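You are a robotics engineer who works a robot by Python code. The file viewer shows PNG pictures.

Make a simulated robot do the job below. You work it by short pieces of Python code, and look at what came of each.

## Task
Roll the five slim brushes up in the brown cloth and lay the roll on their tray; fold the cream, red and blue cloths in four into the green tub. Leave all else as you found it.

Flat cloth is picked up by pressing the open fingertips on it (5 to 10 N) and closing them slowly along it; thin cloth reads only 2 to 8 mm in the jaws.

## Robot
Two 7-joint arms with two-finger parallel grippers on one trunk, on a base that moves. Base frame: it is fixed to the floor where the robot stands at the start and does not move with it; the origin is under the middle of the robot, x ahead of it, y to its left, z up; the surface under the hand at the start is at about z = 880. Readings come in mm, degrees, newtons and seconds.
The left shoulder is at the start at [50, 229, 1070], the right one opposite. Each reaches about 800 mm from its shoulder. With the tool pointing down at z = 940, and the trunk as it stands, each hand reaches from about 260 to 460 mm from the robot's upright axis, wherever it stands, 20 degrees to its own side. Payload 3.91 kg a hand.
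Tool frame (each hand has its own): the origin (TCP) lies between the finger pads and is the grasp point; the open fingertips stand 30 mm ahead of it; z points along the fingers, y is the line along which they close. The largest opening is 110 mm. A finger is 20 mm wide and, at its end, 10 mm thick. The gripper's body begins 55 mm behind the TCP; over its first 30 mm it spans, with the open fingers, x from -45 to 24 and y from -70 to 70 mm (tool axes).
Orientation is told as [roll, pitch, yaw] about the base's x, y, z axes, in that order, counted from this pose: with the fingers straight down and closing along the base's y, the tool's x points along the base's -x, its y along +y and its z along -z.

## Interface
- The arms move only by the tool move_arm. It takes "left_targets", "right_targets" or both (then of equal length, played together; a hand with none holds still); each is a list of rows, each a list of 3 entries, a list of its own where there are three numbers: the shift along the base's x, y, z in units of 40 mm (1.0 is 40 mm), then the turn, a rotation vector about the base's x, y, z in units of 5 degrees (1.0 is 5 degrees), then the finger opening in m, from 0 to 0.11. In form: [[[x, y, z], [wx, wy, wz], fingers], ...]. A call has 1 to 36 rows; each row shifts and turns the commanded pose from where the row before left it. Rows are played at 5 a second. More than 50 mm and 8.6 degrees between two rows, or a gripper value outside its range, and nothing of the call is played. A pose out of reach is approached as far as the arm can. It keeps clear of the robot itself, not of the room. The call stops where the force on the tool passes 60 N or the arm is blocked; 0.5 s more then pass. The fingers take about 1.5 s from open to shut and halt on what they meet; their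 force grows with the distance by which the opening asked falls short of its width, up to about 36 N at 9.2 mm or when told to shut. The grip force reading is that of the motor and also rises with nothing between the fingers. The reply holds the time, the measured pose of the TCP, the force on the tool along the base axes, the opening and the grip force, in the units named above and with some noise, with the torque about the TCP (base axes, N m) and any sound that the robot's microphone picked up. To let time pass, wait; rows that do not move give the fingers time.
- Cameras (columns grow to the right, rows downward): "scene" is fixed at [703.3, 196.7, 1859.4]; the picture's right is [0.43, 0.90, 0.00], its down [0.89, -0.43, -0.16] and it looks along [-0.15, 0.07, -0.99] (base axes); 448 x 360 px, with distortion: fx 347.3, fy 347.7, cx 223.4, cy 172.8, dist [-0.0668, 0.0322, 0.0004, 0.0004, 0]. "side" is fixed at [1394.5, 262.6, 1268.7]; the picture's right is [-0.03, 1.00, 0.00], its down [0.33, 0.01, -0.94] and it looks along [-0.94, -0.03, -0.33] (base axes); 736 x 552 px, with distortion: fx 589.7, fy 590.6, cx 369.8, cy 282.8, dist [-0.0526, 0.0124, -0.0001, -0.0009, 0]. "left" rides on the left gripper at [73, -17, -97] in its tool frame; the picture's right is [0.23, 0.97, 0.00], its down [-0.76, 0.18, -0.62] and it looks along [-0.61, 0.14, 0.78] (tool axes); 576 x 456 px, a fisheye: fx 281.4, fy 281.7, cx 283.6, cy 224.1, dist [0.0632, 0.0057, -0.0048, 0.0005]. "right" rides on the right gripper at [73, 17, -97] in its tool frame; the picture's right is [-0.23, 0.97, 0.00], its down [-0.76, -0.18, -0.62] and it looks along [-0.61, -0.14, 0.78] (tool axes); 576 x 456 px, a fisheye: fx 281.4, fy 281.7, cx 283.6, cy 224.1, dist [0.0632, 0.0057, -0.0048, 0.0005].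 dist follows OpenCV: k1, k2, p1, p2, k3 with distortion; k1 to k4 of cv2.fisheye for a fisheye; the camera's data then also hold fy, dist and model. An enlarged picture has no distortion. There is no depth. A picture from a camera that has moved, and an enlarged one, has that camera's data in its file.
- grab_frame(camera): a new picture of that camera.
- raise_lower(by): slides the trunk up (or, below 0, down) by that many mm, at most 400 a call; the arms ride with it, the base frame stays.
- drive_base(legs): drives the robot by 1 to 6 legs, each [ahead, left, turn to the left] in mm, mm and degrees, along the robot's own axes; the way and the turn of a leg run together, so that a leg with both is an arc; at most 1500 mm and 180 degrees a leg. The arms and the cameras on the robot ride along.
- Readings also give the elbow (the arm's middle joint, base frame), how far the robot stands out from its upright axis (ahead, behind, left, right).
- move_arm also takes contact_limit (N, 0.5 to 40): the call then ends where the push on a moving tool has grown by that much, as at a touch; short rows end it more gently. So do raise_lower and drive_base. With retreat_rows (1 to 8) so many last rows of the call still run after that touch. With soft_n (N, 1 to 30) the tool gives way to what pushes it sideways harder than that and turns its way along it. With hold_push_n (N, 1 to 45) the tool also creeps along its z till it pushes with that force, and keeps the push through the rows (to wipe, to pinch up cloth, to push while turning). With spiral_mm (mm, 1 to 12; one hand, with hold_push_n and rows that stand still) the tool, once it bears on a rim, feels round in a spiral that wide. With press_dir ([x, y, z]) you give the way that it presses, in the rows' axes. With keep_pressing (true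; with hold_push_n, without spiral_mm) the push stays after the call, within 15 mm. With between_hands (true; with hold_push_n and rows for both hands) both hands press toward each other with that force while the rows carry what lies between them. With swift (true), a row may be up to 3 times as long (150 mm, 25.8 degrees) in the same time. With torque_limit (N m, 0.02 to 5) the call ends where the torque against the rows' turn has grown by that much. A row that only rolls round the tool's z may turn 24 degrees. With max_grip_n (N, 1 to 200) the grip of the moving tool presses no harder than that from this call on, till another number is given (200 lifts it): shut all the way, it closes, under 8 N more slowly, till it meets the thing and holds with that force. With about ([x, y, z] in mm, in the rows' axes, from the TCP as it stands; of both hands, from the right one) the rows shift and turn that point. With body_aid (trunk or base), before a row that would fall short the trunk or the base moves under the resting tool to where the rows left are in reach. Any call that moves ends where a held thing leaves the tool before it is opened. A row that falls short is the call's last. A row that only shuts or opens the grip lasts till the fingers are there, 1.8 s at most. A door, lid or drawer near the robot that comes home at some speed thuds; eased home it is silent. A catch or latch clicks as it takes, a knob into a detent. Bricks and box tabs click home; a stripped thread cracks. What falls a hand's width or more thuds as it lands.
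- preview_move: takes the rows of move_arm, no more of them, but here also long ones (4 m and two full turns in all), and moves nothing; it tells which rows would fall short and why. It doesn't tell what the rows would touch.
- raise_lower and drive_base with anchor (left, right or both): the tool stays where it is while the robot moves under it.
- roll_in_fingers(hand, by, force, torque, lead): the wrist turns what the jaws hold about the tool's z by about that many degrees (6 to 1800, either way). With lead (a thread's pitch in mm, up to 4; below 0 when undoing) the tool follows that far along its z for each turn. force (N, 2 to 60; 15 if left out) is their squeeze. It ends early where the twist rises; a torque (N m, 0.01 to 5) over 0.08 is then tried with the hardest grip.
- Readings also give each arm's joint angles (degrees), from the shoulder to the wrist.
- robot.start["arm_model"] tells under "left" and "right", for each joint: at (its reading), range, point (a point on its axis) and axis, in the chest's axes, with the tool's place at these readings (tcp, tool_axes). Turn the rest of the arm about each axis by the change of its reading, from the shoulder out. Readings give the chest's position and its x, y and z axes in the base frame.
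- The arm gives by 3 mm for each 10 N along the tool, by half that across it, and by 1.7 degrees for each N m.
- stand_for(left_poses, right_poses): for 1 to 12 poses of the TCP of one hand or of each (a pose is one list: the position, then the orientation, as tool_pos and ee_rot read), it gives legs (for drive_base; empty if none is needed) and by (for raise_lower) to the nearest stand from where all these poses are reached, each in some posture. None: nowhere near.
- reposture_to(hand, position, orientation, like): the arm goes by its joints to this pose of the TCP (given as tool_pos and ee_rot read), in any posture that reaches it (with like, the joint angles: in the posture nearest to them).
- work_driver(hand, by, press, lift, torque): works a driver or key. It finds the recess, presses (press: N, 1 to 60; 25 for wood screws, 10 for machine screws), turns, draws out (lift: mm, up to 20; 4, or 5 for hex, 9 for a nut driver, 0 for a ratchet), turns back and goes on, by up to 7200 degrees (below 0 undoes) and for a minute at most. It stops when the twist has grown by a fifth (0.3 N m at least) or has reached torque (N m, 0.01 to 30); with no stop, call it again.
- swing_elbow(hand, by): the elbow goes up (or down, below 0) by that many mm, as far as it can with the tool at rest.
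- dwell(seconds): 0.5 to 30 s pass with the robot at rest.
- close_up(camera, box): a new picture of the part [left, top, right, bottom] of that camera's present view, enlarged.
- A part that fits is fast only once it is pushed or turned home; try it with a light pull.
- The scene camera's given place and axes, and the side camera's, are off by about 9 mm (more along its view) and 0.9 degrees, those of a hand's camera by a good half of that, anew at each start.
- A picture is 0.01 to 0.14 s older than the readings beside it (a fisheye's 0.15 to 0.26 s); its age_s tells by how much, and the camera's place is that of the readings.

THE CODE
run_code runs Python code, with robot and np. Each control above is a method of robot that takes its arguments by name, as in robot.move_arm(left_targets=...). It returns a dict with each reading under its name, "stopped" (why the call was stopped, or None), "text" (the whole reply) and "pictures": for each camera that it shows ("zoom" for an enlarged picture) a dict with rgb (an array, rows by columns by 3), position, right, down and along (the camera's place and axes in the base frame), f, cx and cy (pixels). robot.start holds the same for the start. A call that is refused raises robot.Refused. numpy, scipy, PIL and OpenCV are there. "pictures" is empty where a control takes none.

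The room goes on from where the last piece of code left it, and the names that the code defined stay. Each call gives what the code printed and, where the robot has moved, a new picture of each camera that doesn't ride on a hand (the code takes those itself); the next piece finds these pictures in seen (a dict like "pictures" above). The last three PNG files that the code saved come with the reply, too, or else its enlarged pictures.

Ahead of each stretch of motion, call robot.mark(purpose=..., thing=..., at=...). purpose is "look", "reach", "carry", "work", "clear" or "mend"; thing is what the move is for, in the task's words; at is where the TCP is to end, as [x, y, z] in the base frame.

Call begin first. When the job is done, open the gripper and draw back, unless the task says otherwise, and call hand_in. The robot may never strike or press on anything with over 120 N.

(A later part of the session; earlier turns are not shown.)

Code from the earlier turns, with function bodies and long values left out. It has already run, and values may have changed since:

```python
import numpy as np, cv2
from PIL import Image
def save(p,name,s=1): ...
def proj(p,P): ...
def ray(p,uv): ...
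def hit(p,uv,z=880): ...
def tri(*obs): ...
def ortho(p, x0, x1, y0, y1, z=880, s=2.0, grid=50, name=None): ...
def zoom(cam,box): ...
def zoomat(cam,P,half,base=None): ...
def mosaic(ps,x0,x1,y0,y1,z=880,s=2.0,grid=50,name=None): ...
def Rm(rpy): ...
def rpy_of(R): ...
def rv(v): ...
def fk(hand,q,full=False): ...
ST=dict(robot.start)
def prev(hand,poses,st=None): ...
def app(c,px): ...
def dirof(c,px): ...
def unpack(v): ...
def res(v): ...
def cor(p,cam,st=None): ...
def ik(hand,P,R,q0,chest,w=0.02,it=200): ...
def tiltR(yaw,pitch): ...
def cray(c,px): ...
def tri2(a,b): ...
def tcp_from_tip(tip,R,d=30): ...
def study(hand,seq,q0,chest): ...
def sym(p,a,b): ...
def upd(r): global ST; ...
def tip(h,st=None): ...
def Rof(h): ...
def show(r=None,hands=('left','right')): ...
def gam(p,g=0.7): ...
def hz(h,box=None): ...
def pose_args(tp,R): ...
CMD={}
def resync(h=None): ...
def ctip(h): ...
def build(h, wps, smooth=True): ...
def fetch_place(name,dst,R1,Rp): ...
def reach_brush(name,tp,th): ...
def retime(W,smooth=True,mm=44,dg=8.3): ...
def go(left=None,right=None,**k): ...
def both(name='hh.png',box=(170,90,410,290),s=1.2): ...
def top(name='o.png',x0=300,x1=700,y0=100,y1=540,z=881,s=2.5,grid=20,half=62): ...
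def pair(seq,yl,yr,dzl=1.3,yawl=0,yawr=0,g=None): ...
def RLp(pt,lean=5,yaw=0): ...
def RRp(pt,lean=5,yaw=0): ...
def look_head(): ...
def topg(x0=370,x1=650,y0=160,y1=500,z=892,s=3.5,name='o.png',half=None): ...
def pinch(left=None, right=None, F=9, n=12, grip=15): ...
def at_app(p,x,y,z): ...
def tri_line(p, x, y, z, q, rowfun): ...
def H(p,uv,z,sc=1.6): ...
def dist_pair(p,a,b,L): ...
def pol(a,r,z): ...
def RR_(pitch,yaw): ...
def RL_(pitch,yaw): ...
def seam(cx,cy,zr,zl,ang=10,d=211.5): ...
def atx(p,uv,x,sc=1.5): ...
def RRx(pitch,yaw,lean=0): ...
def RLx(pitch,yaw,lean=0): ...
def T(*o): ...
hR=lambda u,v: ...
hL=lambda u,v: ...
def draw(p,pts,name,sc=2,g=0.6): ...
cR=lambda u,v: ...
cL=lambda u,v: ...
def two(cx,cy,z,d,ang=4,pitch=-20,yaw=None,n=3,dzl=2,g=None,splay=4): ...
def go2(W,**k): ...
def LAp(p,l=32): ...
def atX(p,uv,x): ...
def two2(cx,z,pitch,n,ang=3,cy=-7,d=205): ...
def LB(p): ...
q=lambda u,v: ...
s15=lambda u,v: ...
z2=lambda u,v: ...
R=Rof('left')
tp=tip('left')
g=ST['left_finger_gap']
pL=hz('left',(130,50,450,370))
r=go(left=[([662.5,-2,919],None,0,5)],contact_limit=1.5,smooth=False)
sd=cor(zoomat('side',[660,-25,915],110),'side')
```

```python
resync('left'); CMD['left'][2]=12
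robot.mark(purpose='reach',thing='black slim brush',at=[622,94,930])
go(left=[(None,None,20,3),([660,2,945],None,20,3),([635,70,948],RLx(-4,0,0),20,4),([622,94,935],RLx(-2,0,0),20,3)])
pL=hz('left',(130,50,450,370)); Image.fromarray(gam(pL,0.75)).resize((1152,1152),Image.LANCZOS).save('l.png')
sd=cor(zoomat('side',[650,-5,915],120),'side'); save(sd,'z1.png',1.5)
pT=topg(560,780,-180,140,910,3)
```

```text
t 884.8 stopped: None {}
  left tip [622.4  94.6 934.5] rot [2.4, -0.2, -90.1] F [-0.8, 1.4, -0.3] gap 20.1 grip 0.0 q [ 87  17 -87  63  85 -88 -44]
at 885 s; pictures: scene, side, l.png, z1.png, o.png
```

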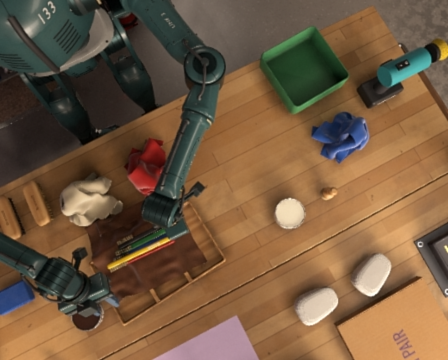

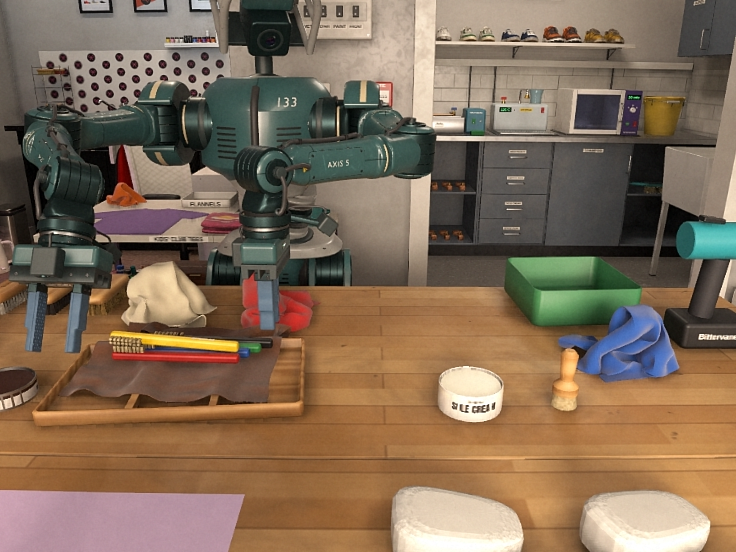

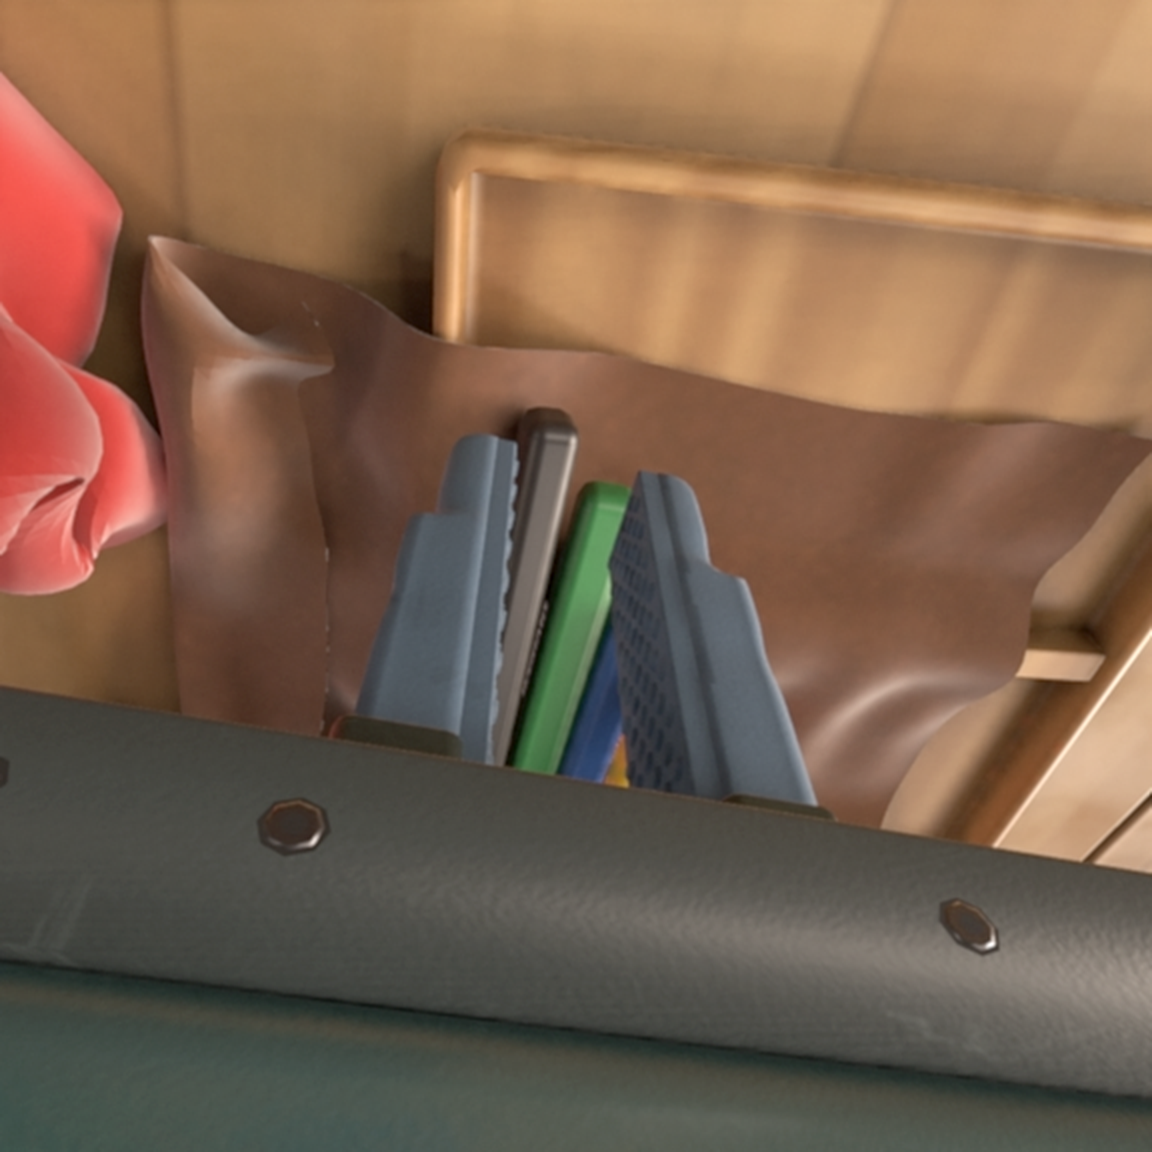

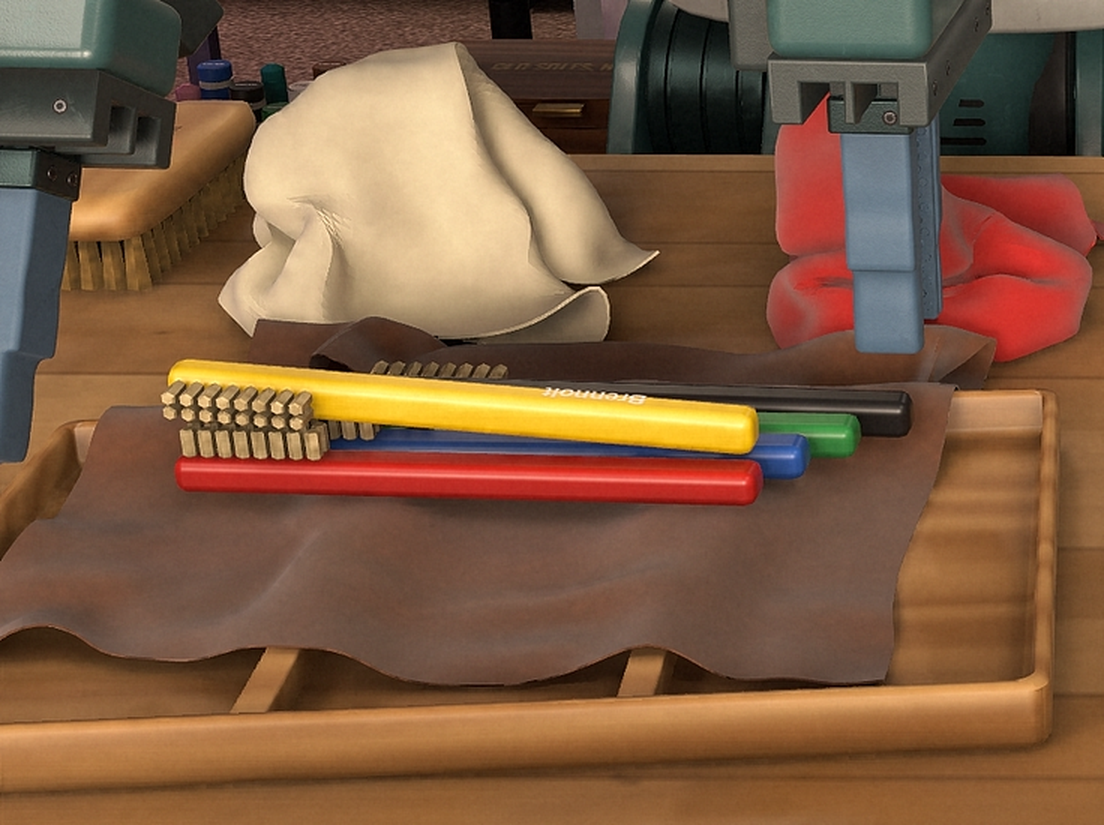

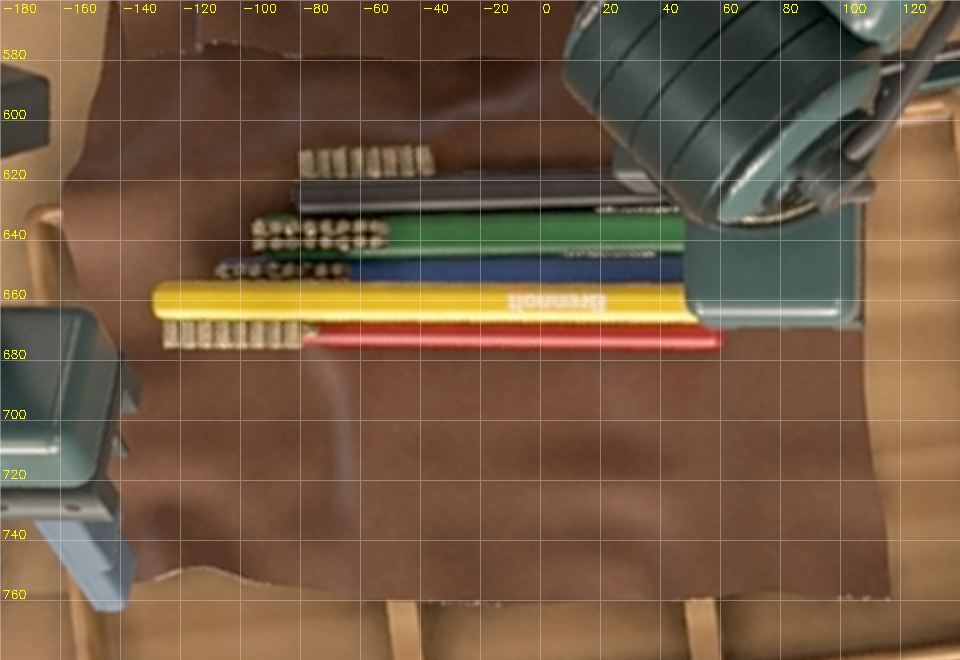

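```python
for n,uv,z in (('black end top',(552,432),911),('black end low',(548,408),901),('black far',(505,700),912),('green end top',(610,505),909),('green end low',(603,483),899),('rim',(450,335),899),('cloth edge',(560,350),897)):
    print(n,np.round(hit(pL,z2(*uv),z),1))
print(T((pL,z2(552,425)),(sd,s15(908,395))),T((pL,z2(608,497)),(sd,s15(855,417))))
print('tail ridge L',np.round(hit(pL,z2(330,368),900),1),np.round(hit(pL,z2(152,238),893),1))
```

```text
black end top [620.4  96.1 911. ]
black end low [619.9  96.6 901. ]
black far [624.9  23.7 912. ]
green end top [636.6  81.4 909. ]
green end low [636.1  81.2 899. ]
rim [597.9 106.5 899. ]
cloth edge [620.  107.5 897. ]
(array([620.3,  96.8, 909.4]), [0.0, 0.0]) (array([635.8,  82.9, 908.7]), [0.1, 0.1])
tail ridge L [575.5  95.4 900. ] [540.5 110.6 893. ]
at 885 s; pictures: none, as the robot has not moved
```

```python
r=go(left=[([620.5,94.5,918],RLx(-2,1,0),19,2),([620.5,94.5,906],None,19,3)],contact_limit=3)
if r['stopped']:
    resync('left'); CMD['left'][2]=19; go(left=[(ctip('left')+[0,0,1.0],None,19,1)])
go(left=[(None,None,0,1)],max_grip_n=28)
robot.mark(purpose='carry',thing='black slim brush onto the row',at=[647,73,915])
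go(left=[([619,94.5,916],RLx(-2,1,2),0,3),([620,92,926],RLx(-2,1,4),0,3)],max_grip_n=28)
sd=cor(zoomat('side',[650,-5,915],120),'side'); save(sd,'z1.png',1.5)
pL=hz('left',(130,50,450,370)); Image.fromarray(gam(pL,0.75)).resize((1152,1152),Image.LANCZOS).save('l.png')
pT=topg(560,780,-180,140,920,3)
```

```text
t 886.5 stopped: None {}
  left tip [620.8  95.1 906. ] rot [2.3, -0.1, -89.1] F [-0.6, 1.1, -0.1] gap 20.1 grip 0.2 q [ 84  17 -88  63  83 -86 -43]
t 887.4 stopped: None {}
  left tip [620.7  95.  906.1] rot [2.0, 0.0, -89.1] F [-0.5, 1.4, -0.1] gap 12.6 grip 23.5 q [ 84  17 -88  62  83 -86 -44]
t 889.0 stopped: None {}
  left tip [620.3  92.2 926.7] rot [2.2, -4.0, -89.0] F [-1.0, 1.4, -0.6] gap 12.4 grip 23.3 q [ 85  19 -85  65  85 -86 -44]
at 889 s; pictures: scene, side, z1.png, l.png, o.png
```

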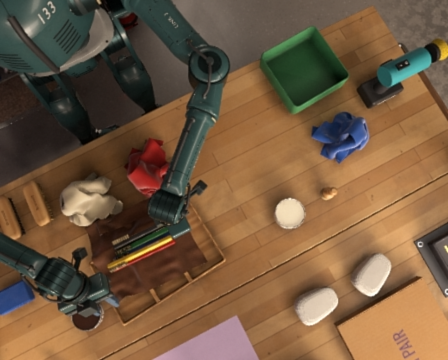

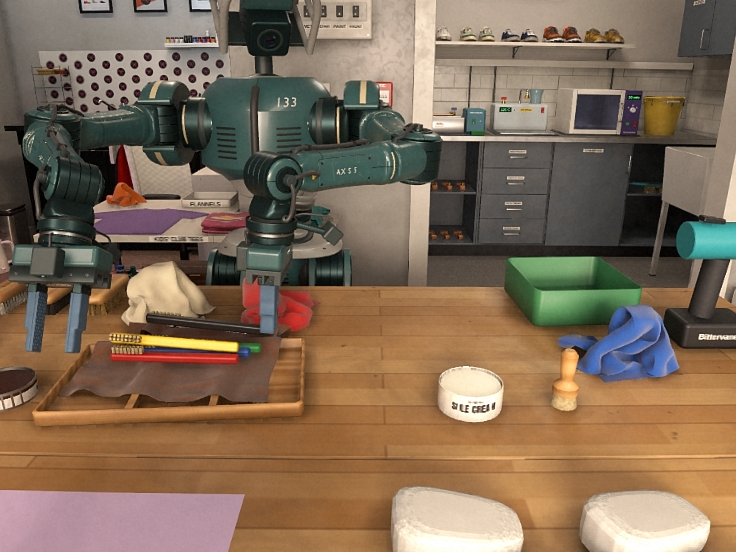

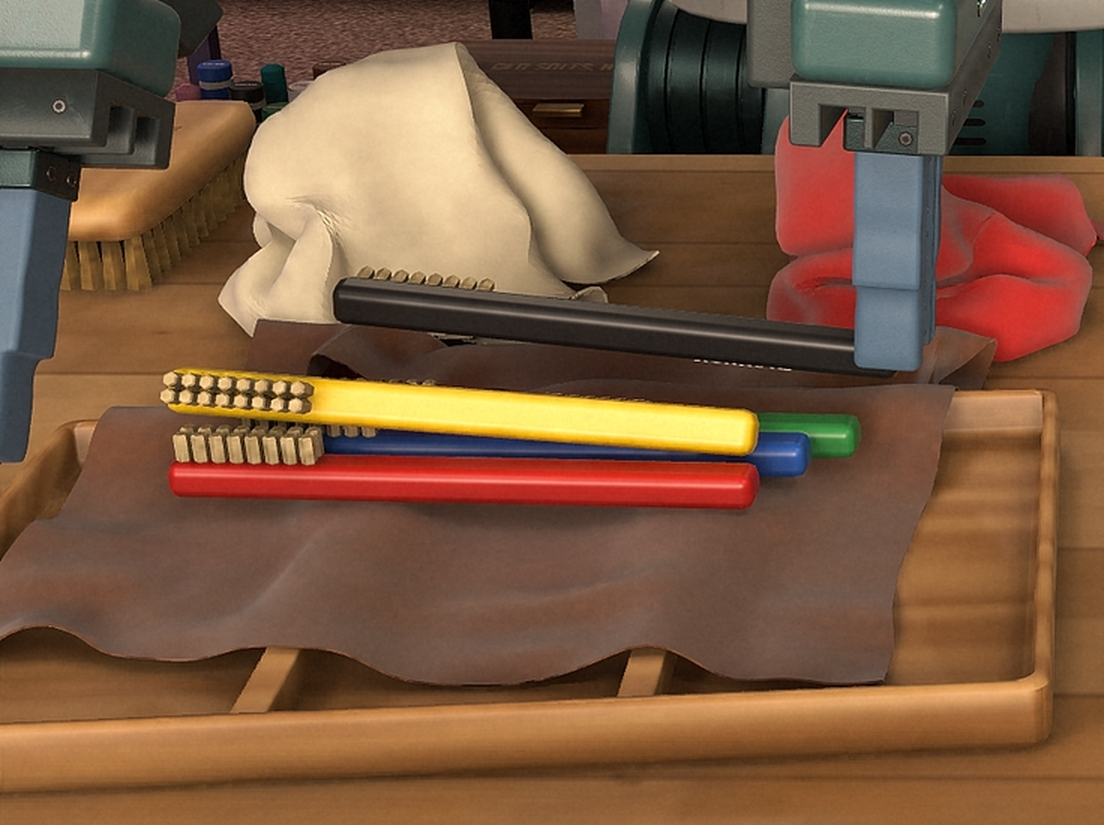

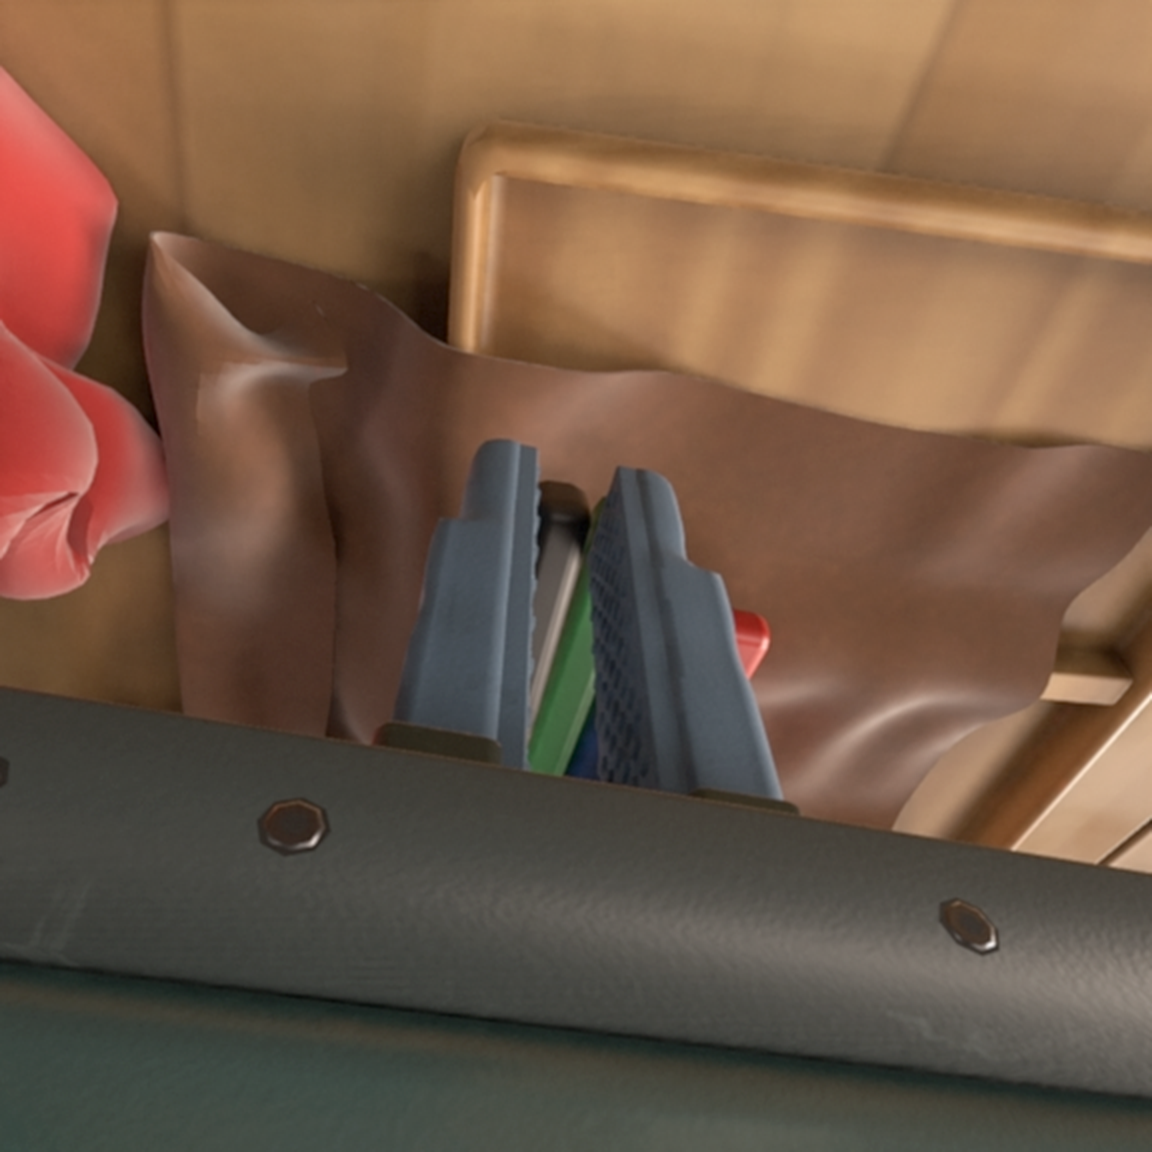

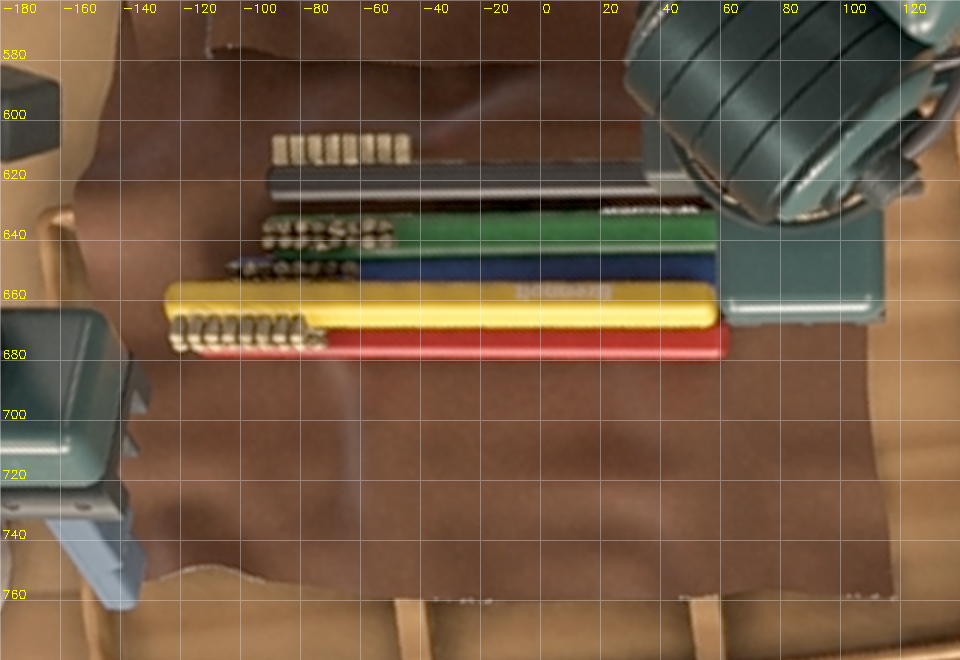

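```python
go(left=[([632,80,927],RLx(-3,0.6,4),0,2),([644.5,73,923],RLx(-4,0.3,3.6),0,3)],max_grip_n=28)
r=go(left=[([644.5,73,916],None,0,4)],contact_limit=1.2,smooth=False)
sd=cor(zoomat('side',[650,-15,915],110),'side'); save(sd,'z1.png',1.5)
pT=topg(590,750,-160,120,920,3.6)
```

```text
t 890.5 stopped: None {}
  left tip [645.   73.2 923.1] rot [4.0, -3.8, -89.9] F [-0.7, 1.3, -0.6] gap 12.4 grip 23.8 q [ 85  13 -85  55  84 -85 -48]
t 891.8 stopped: stopped in row 4 (left hand): the force on the tool changed by as much as was asked; the commanded pose now lies on the row's line, as far along as the tool got {}
  left tip [645.2  73.5 919.6] rot [4.0, -3.8, -89.9] F [-0.9, 1.3, 0.4] gap 12.4 grip 23.8 q [ 84  13 -85  55  83 -84 -48]
at 892 s; pictures: scene, side, z1.png, o.png
```

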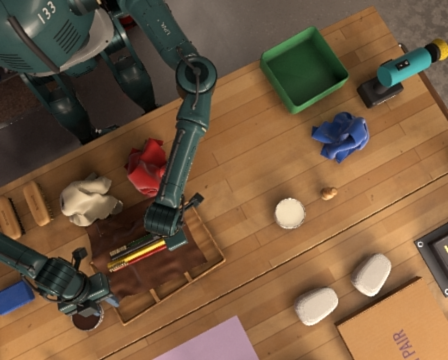

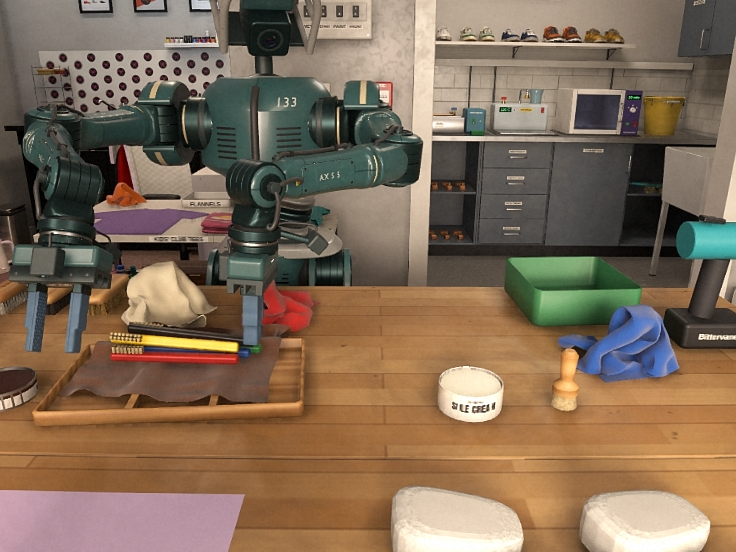

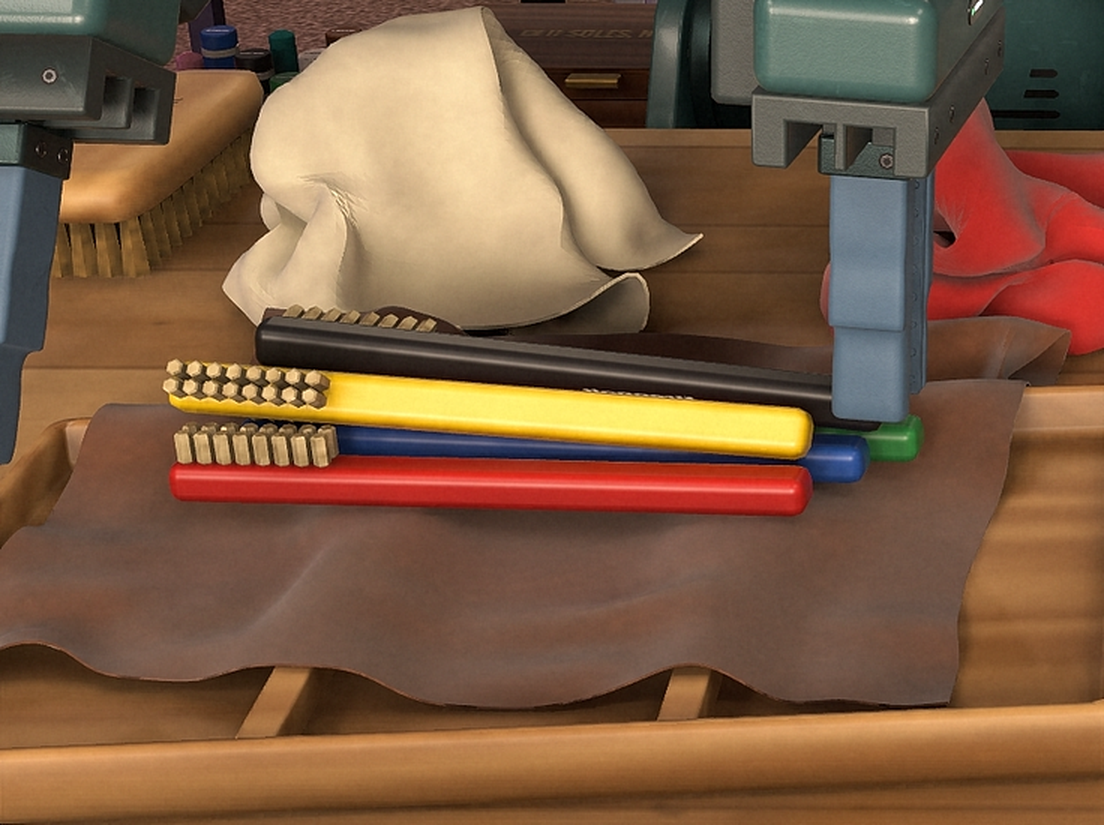

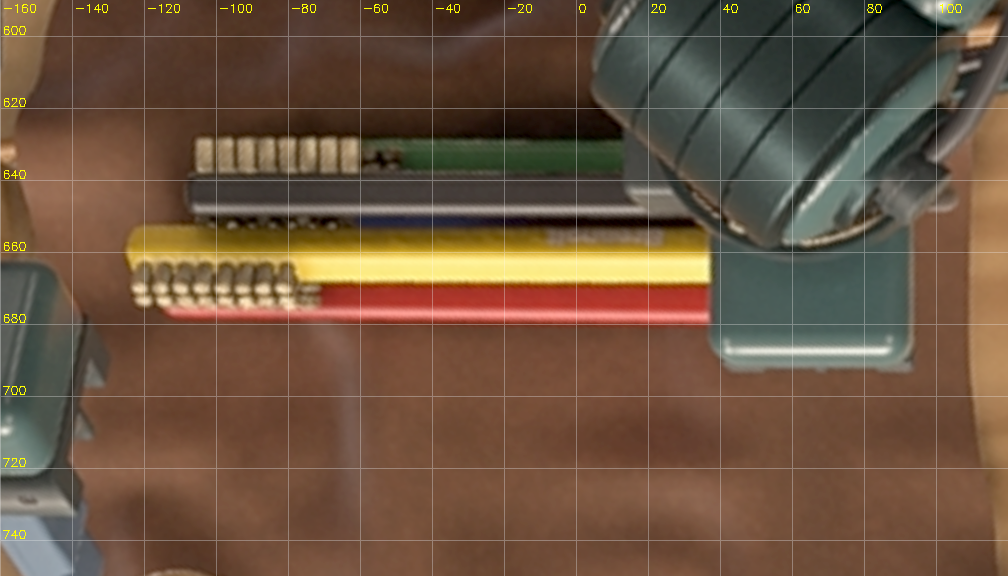

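```python
resync('left'); CMD['left'][2]=12
robot.mark(purpose='reach',thing='stack of slim brushes',at=[653,5,935])
go(left=[([645,73.5,918.5],None,20,3),([645,75,945],None,26,3),([651,30,952],RLx(-2,0,8),58,4),([653.5,5,938],RLx(-2,0,9),60,3)],max_grip_n=28)
sd=cor(zoomat('side',[650,-15,915],110),'side'); save(sd,'z1.png',1.5)
pL=hz('left',(130,50,450,370)); Image.fromarray(gam(pL,0.75)).resize((1152,1152),Image.LANCZOS).save('l.png')
pT=topg(590,750,-160,120,912,3.6)
```

```text
t 895.4 stopped: None {}
  left tip [653.1   4.7 937.4] rot [2.1, -8.9, -90.2] F [-1.1, 1.7, -0.4] gap 58.3 grip 0.0 q [ 85   1 -80  40  85 -85 -52]
at 895 s; pictures: scene, side, z1.png, l.png, o.png
```

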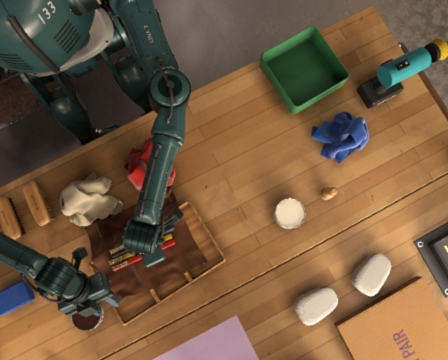

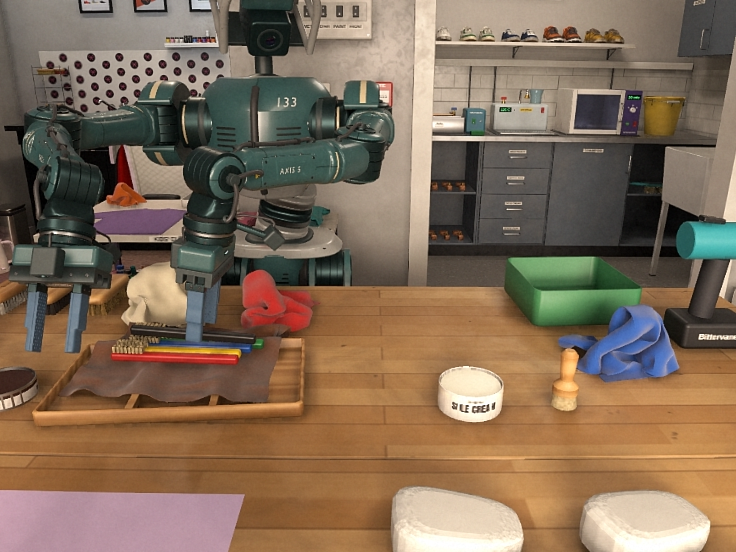

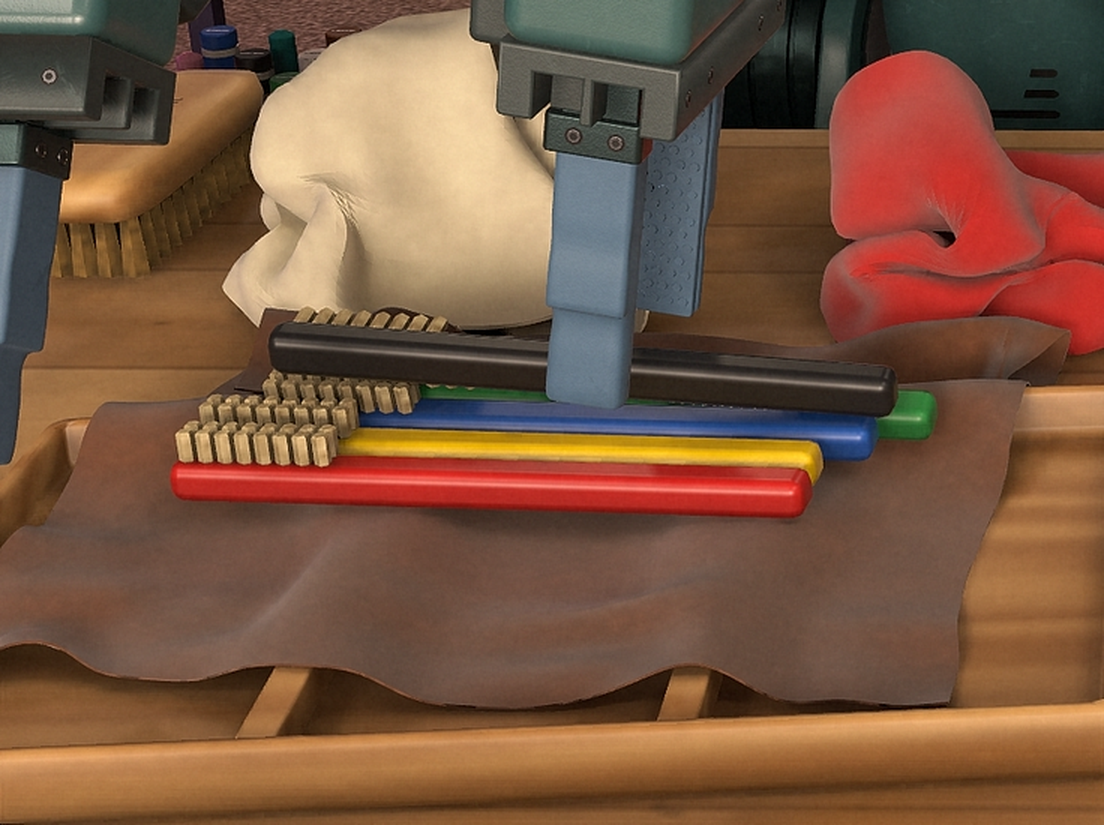

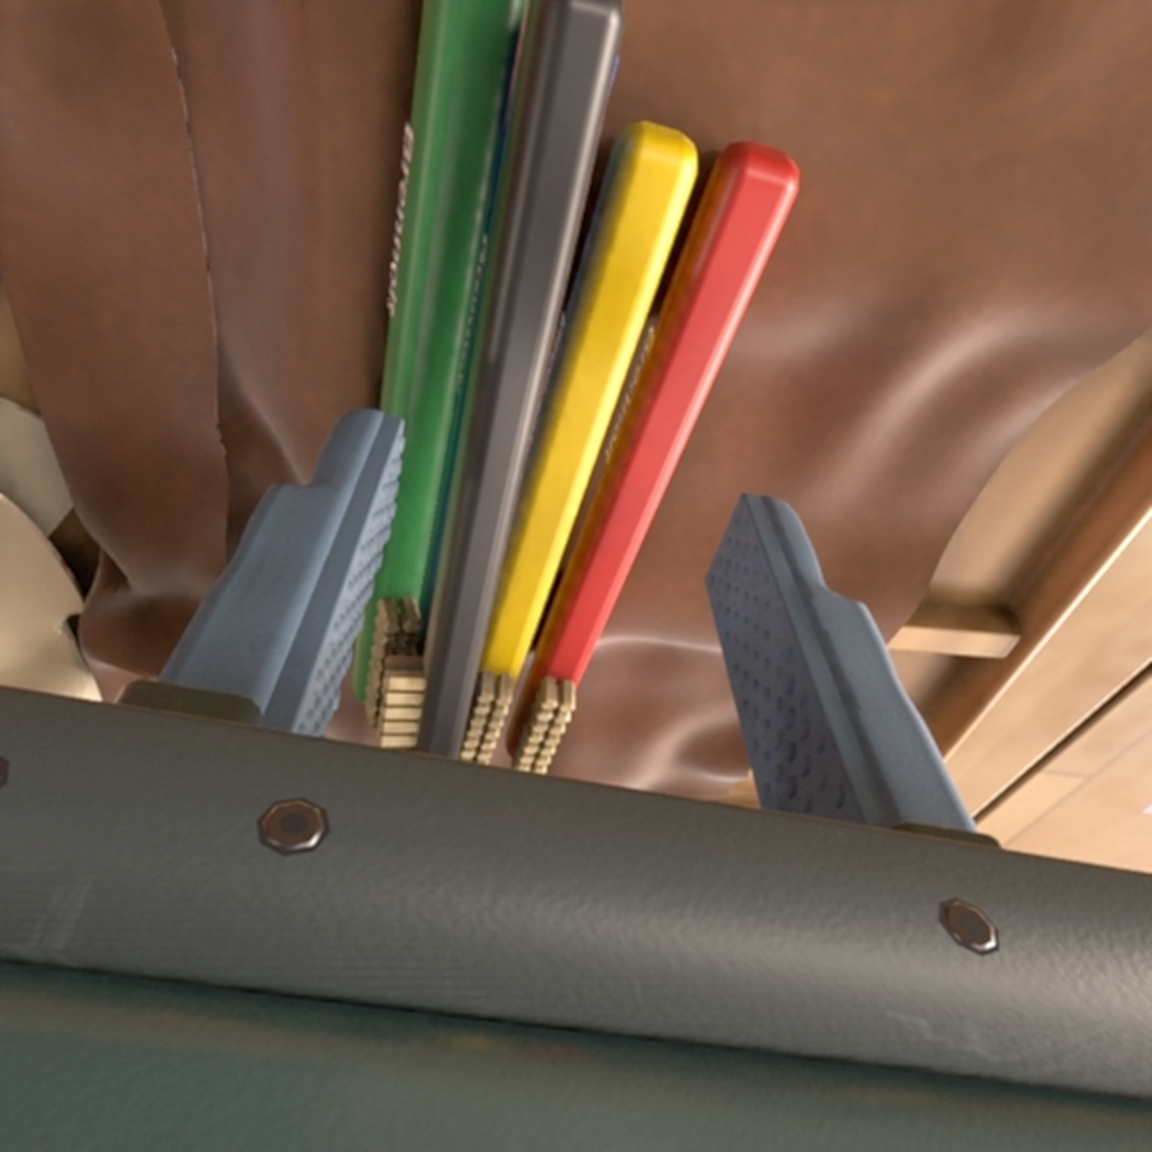

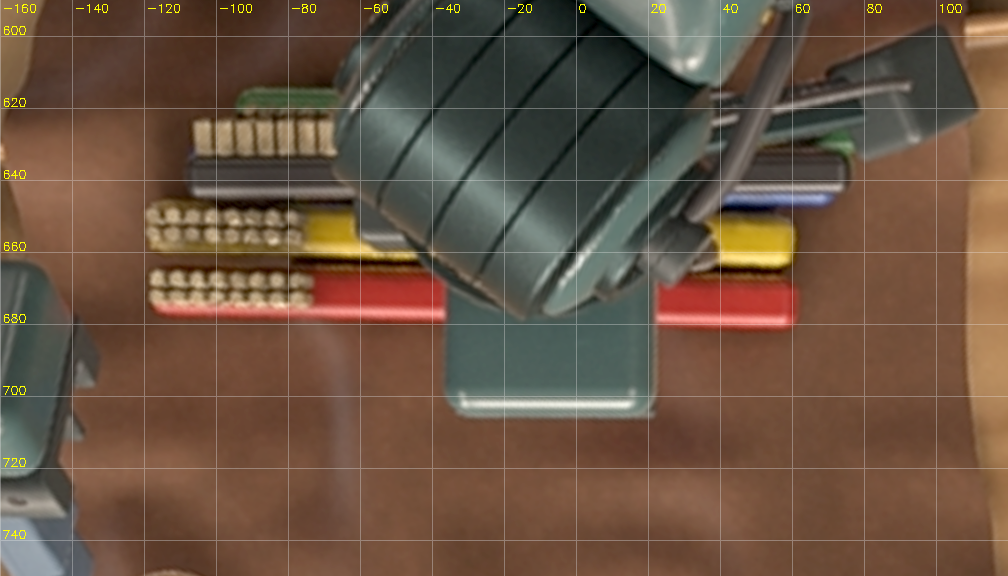

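```python
robot.mark(purpose='mend',thing='red slim brush: push it out lengthwise',at=[678,-100,900])
go(right=[([700,-142,935],RR_(-16,0),0,5),([678,-136,915],RR_(-10,0),0,3),([678,-134,900],None,0,2),([678,-125,900],None,0,2),([678,-100,900],None,0,5),([680,-106,904],None,0,1),([690,-125,935],RR_(-14,0),0,3)],
   left=[([656,10,950],RLx(-3,0,8),58,2),([670,70,950],RLx(-6,0,2),24,6),([674,88,935],RLx(-7,0,0),21,4),(None,None,21,9)],max_grip_n=28)
sd=cor(zoomat('side',[650,-5,915],120),'side'); save(sd,'z1.png',1.5)
pL=hz('left',(130,50,450,370)); Image.fromarray(gam(pL,0.75)).resize((1152,1152),Image.LANCZOS).save('l.png')
pT=topg(590,750,-160,120,912,3.6)
```

```text
t 900.1 stopped: None {}
  left tip [673.2  88.2 934.4] rot [7.2, 0.2, -90.2] F [-0.7, 1.3, -0.1] gap 21.4 grip 0.0 q [ 87  10 -86  48  81 -84 -52]
  right tip [ 689.8 -125.6  935.3] rot [-0.3, -13.9, 0.0] F [0.6, -0.4, -0.4] gap 0.0 grip 23.9 q [ 92  15 -99  55  87 -74  41]
at 900 s; pictures: scene, side, z1.png, l.png, o.png
```

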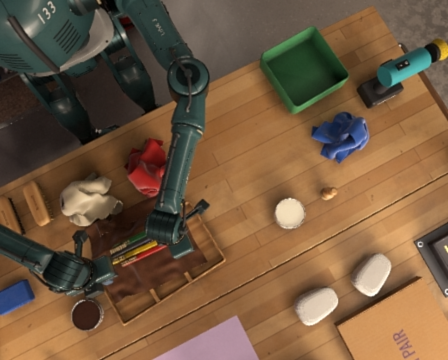

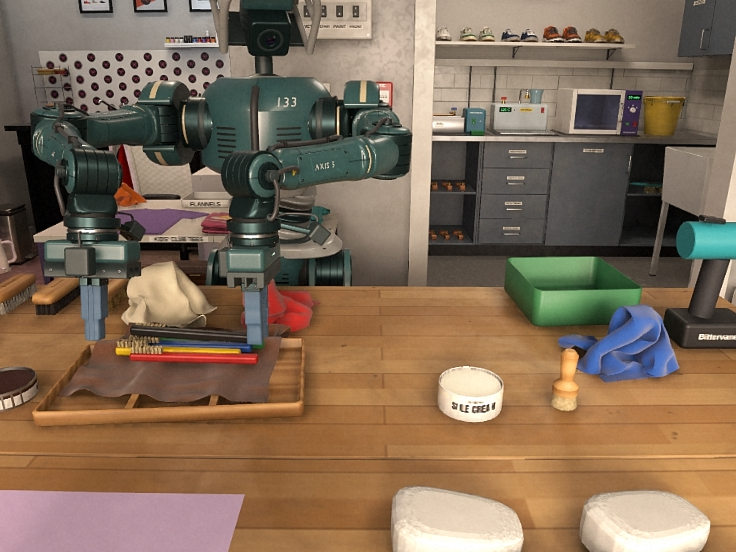

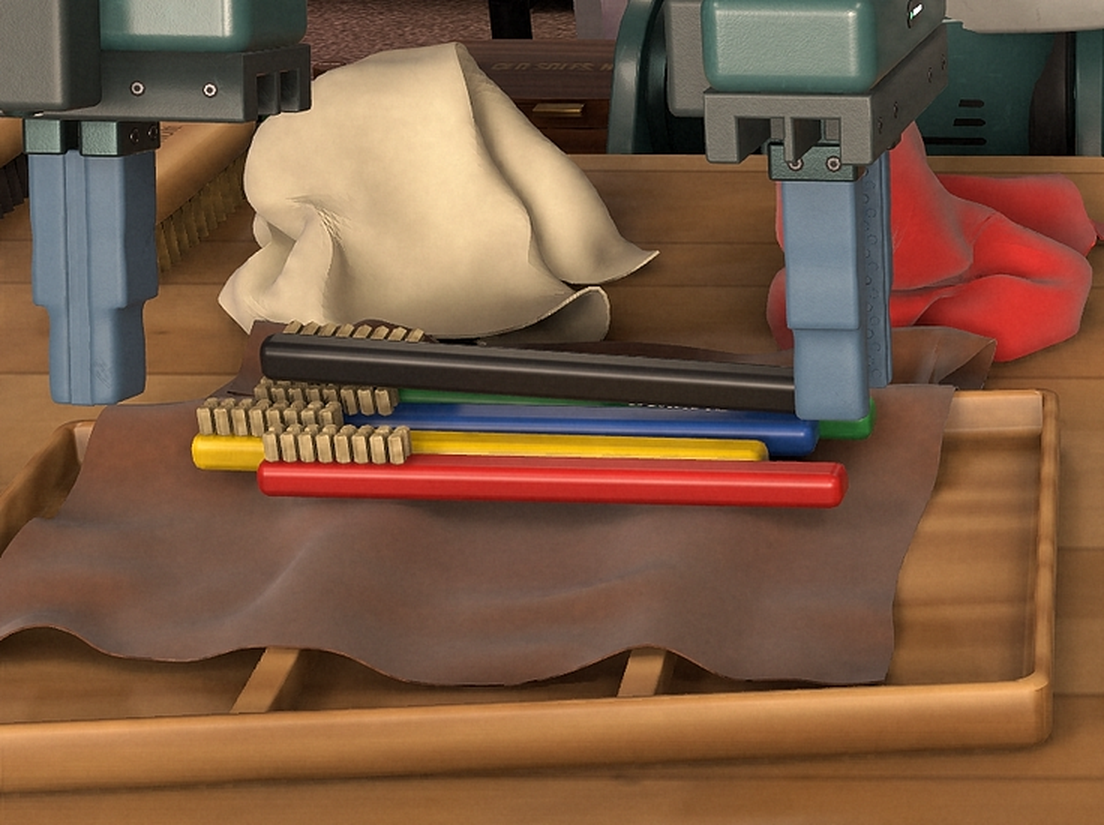

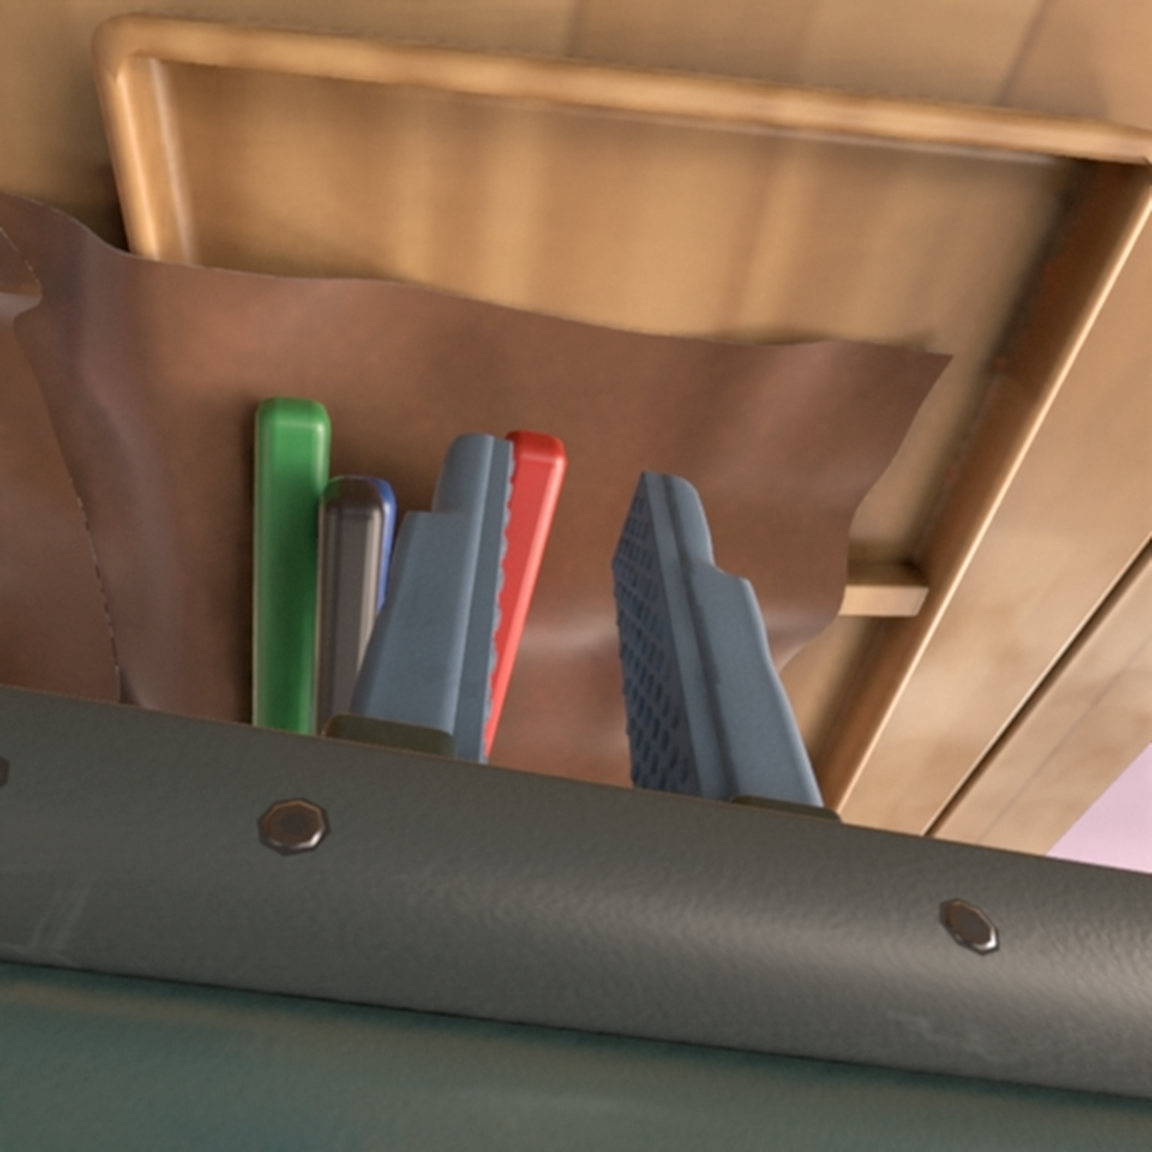

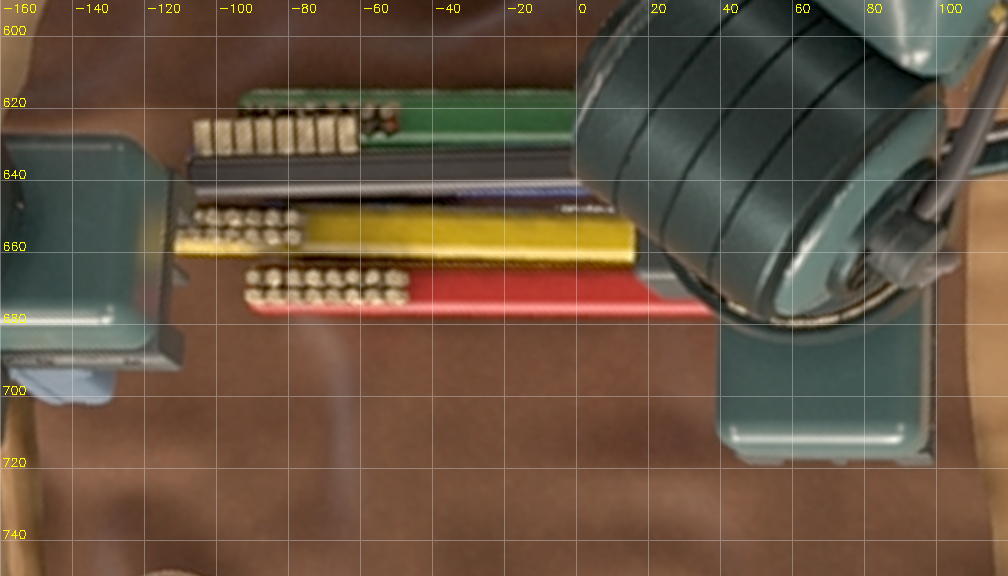

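```python
for n,uv,z in (('red end top',(535,452),909),('red end low',(533,432),899),('green end top',(292,420),909),('black end top',(352,512),921),('black far',(340,700),924),('blue end',(380,490),906),('cloth corner',(950,355),887),('flap edge',(845,590),897)):
    print(n,np.round(hit(pL,z2(*uv),z),1))
print(T((pL,z2(535,445)),(sd,s15(843,466))))
```

```text
red end top [671.4  83.8 909. ]
red end low [672.1  83.5 899. ]
green end top [623.8  82.8 909. ]
black end top [636.6  71.6 921. ]
black far [637.5  24.4 924. ]
blue end [641.6  68.6 906. ]
cloth corner [765.4 112.4 887. ]
flap edge [763.5  52.2 897. ]
(array([670.9,  86.1, 909.4]), [0.6, 0.6])
at 900 s; pictures: none, as the robot has not moved
```

```python
robot.mark(purpose='carry',thing='red slim brush onto the yellow one',at=[657,85,915])
go(left=[([671.5,84,918],RLx(-6,-0.5,0),20,2),([671.5,84,904],None,20,3)],right=[([735,-128,925],RR_(-26,0),38,5)],max_grip_n=28)
go(left=[(None,None,0,1)],max_grip_n=28)
go(left=[([672,84,916],RLx(-6,-0.5,3),0,3),([666,85,924],RLx(-5,-0.8,4.4),0,2),([657,85,921],RLx(-4,-1,4.4),0,2)],max_grip_n=28)
sd=cor(zoomat('side',[650,-5,915],120),'side'); save(sd,'z1.png',1.5)
pL=hz('left',(130,50,450,370)); Image.fromarray(gam(pL,0.75)).resize((1152,1152),Image.LANCZOS).save('l.png')
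pT=topg(590,750,-160,120,925,3.6)
```

```text
t 901.5 stopped: None {}
  left tip [671.   83.7 904. ] rot [6.1, 0.3, -90.7] F [-0.5, 1.2, -0.2] gap 21.4 grip 0.1 q [ 84   8 -87  45  80 -83 -54]
  right tip [ 734.5 -128.2  924.5] rot [0.0, -26.0, -0.1] F [0.5, -0.1, -0.2] gap 37.6 grip 0.1 q [  89   15 -100   54   78  -62   44]
t 902.2 stopped: None {}
  left tip [671.   83.6 904.1] rot [6.1, 0.3, -90.7] F [-0.6, 1.3, 0.0] gap 13.1 grip 22.9 q [ 84   8 -87  45  80 -83 -54]
t 903.9 stopped: None {}
  left tip [656.6  85.  921.2] rot [4.3, -4.3, -91.1] F [-0.6, 1.5, -0.3] gap 13.1 grip 23.2 q [ 84  13 -83  52  83 -84 -53]
at 904 s; pictures: scene, side, z1.png, l.png, o.png
```

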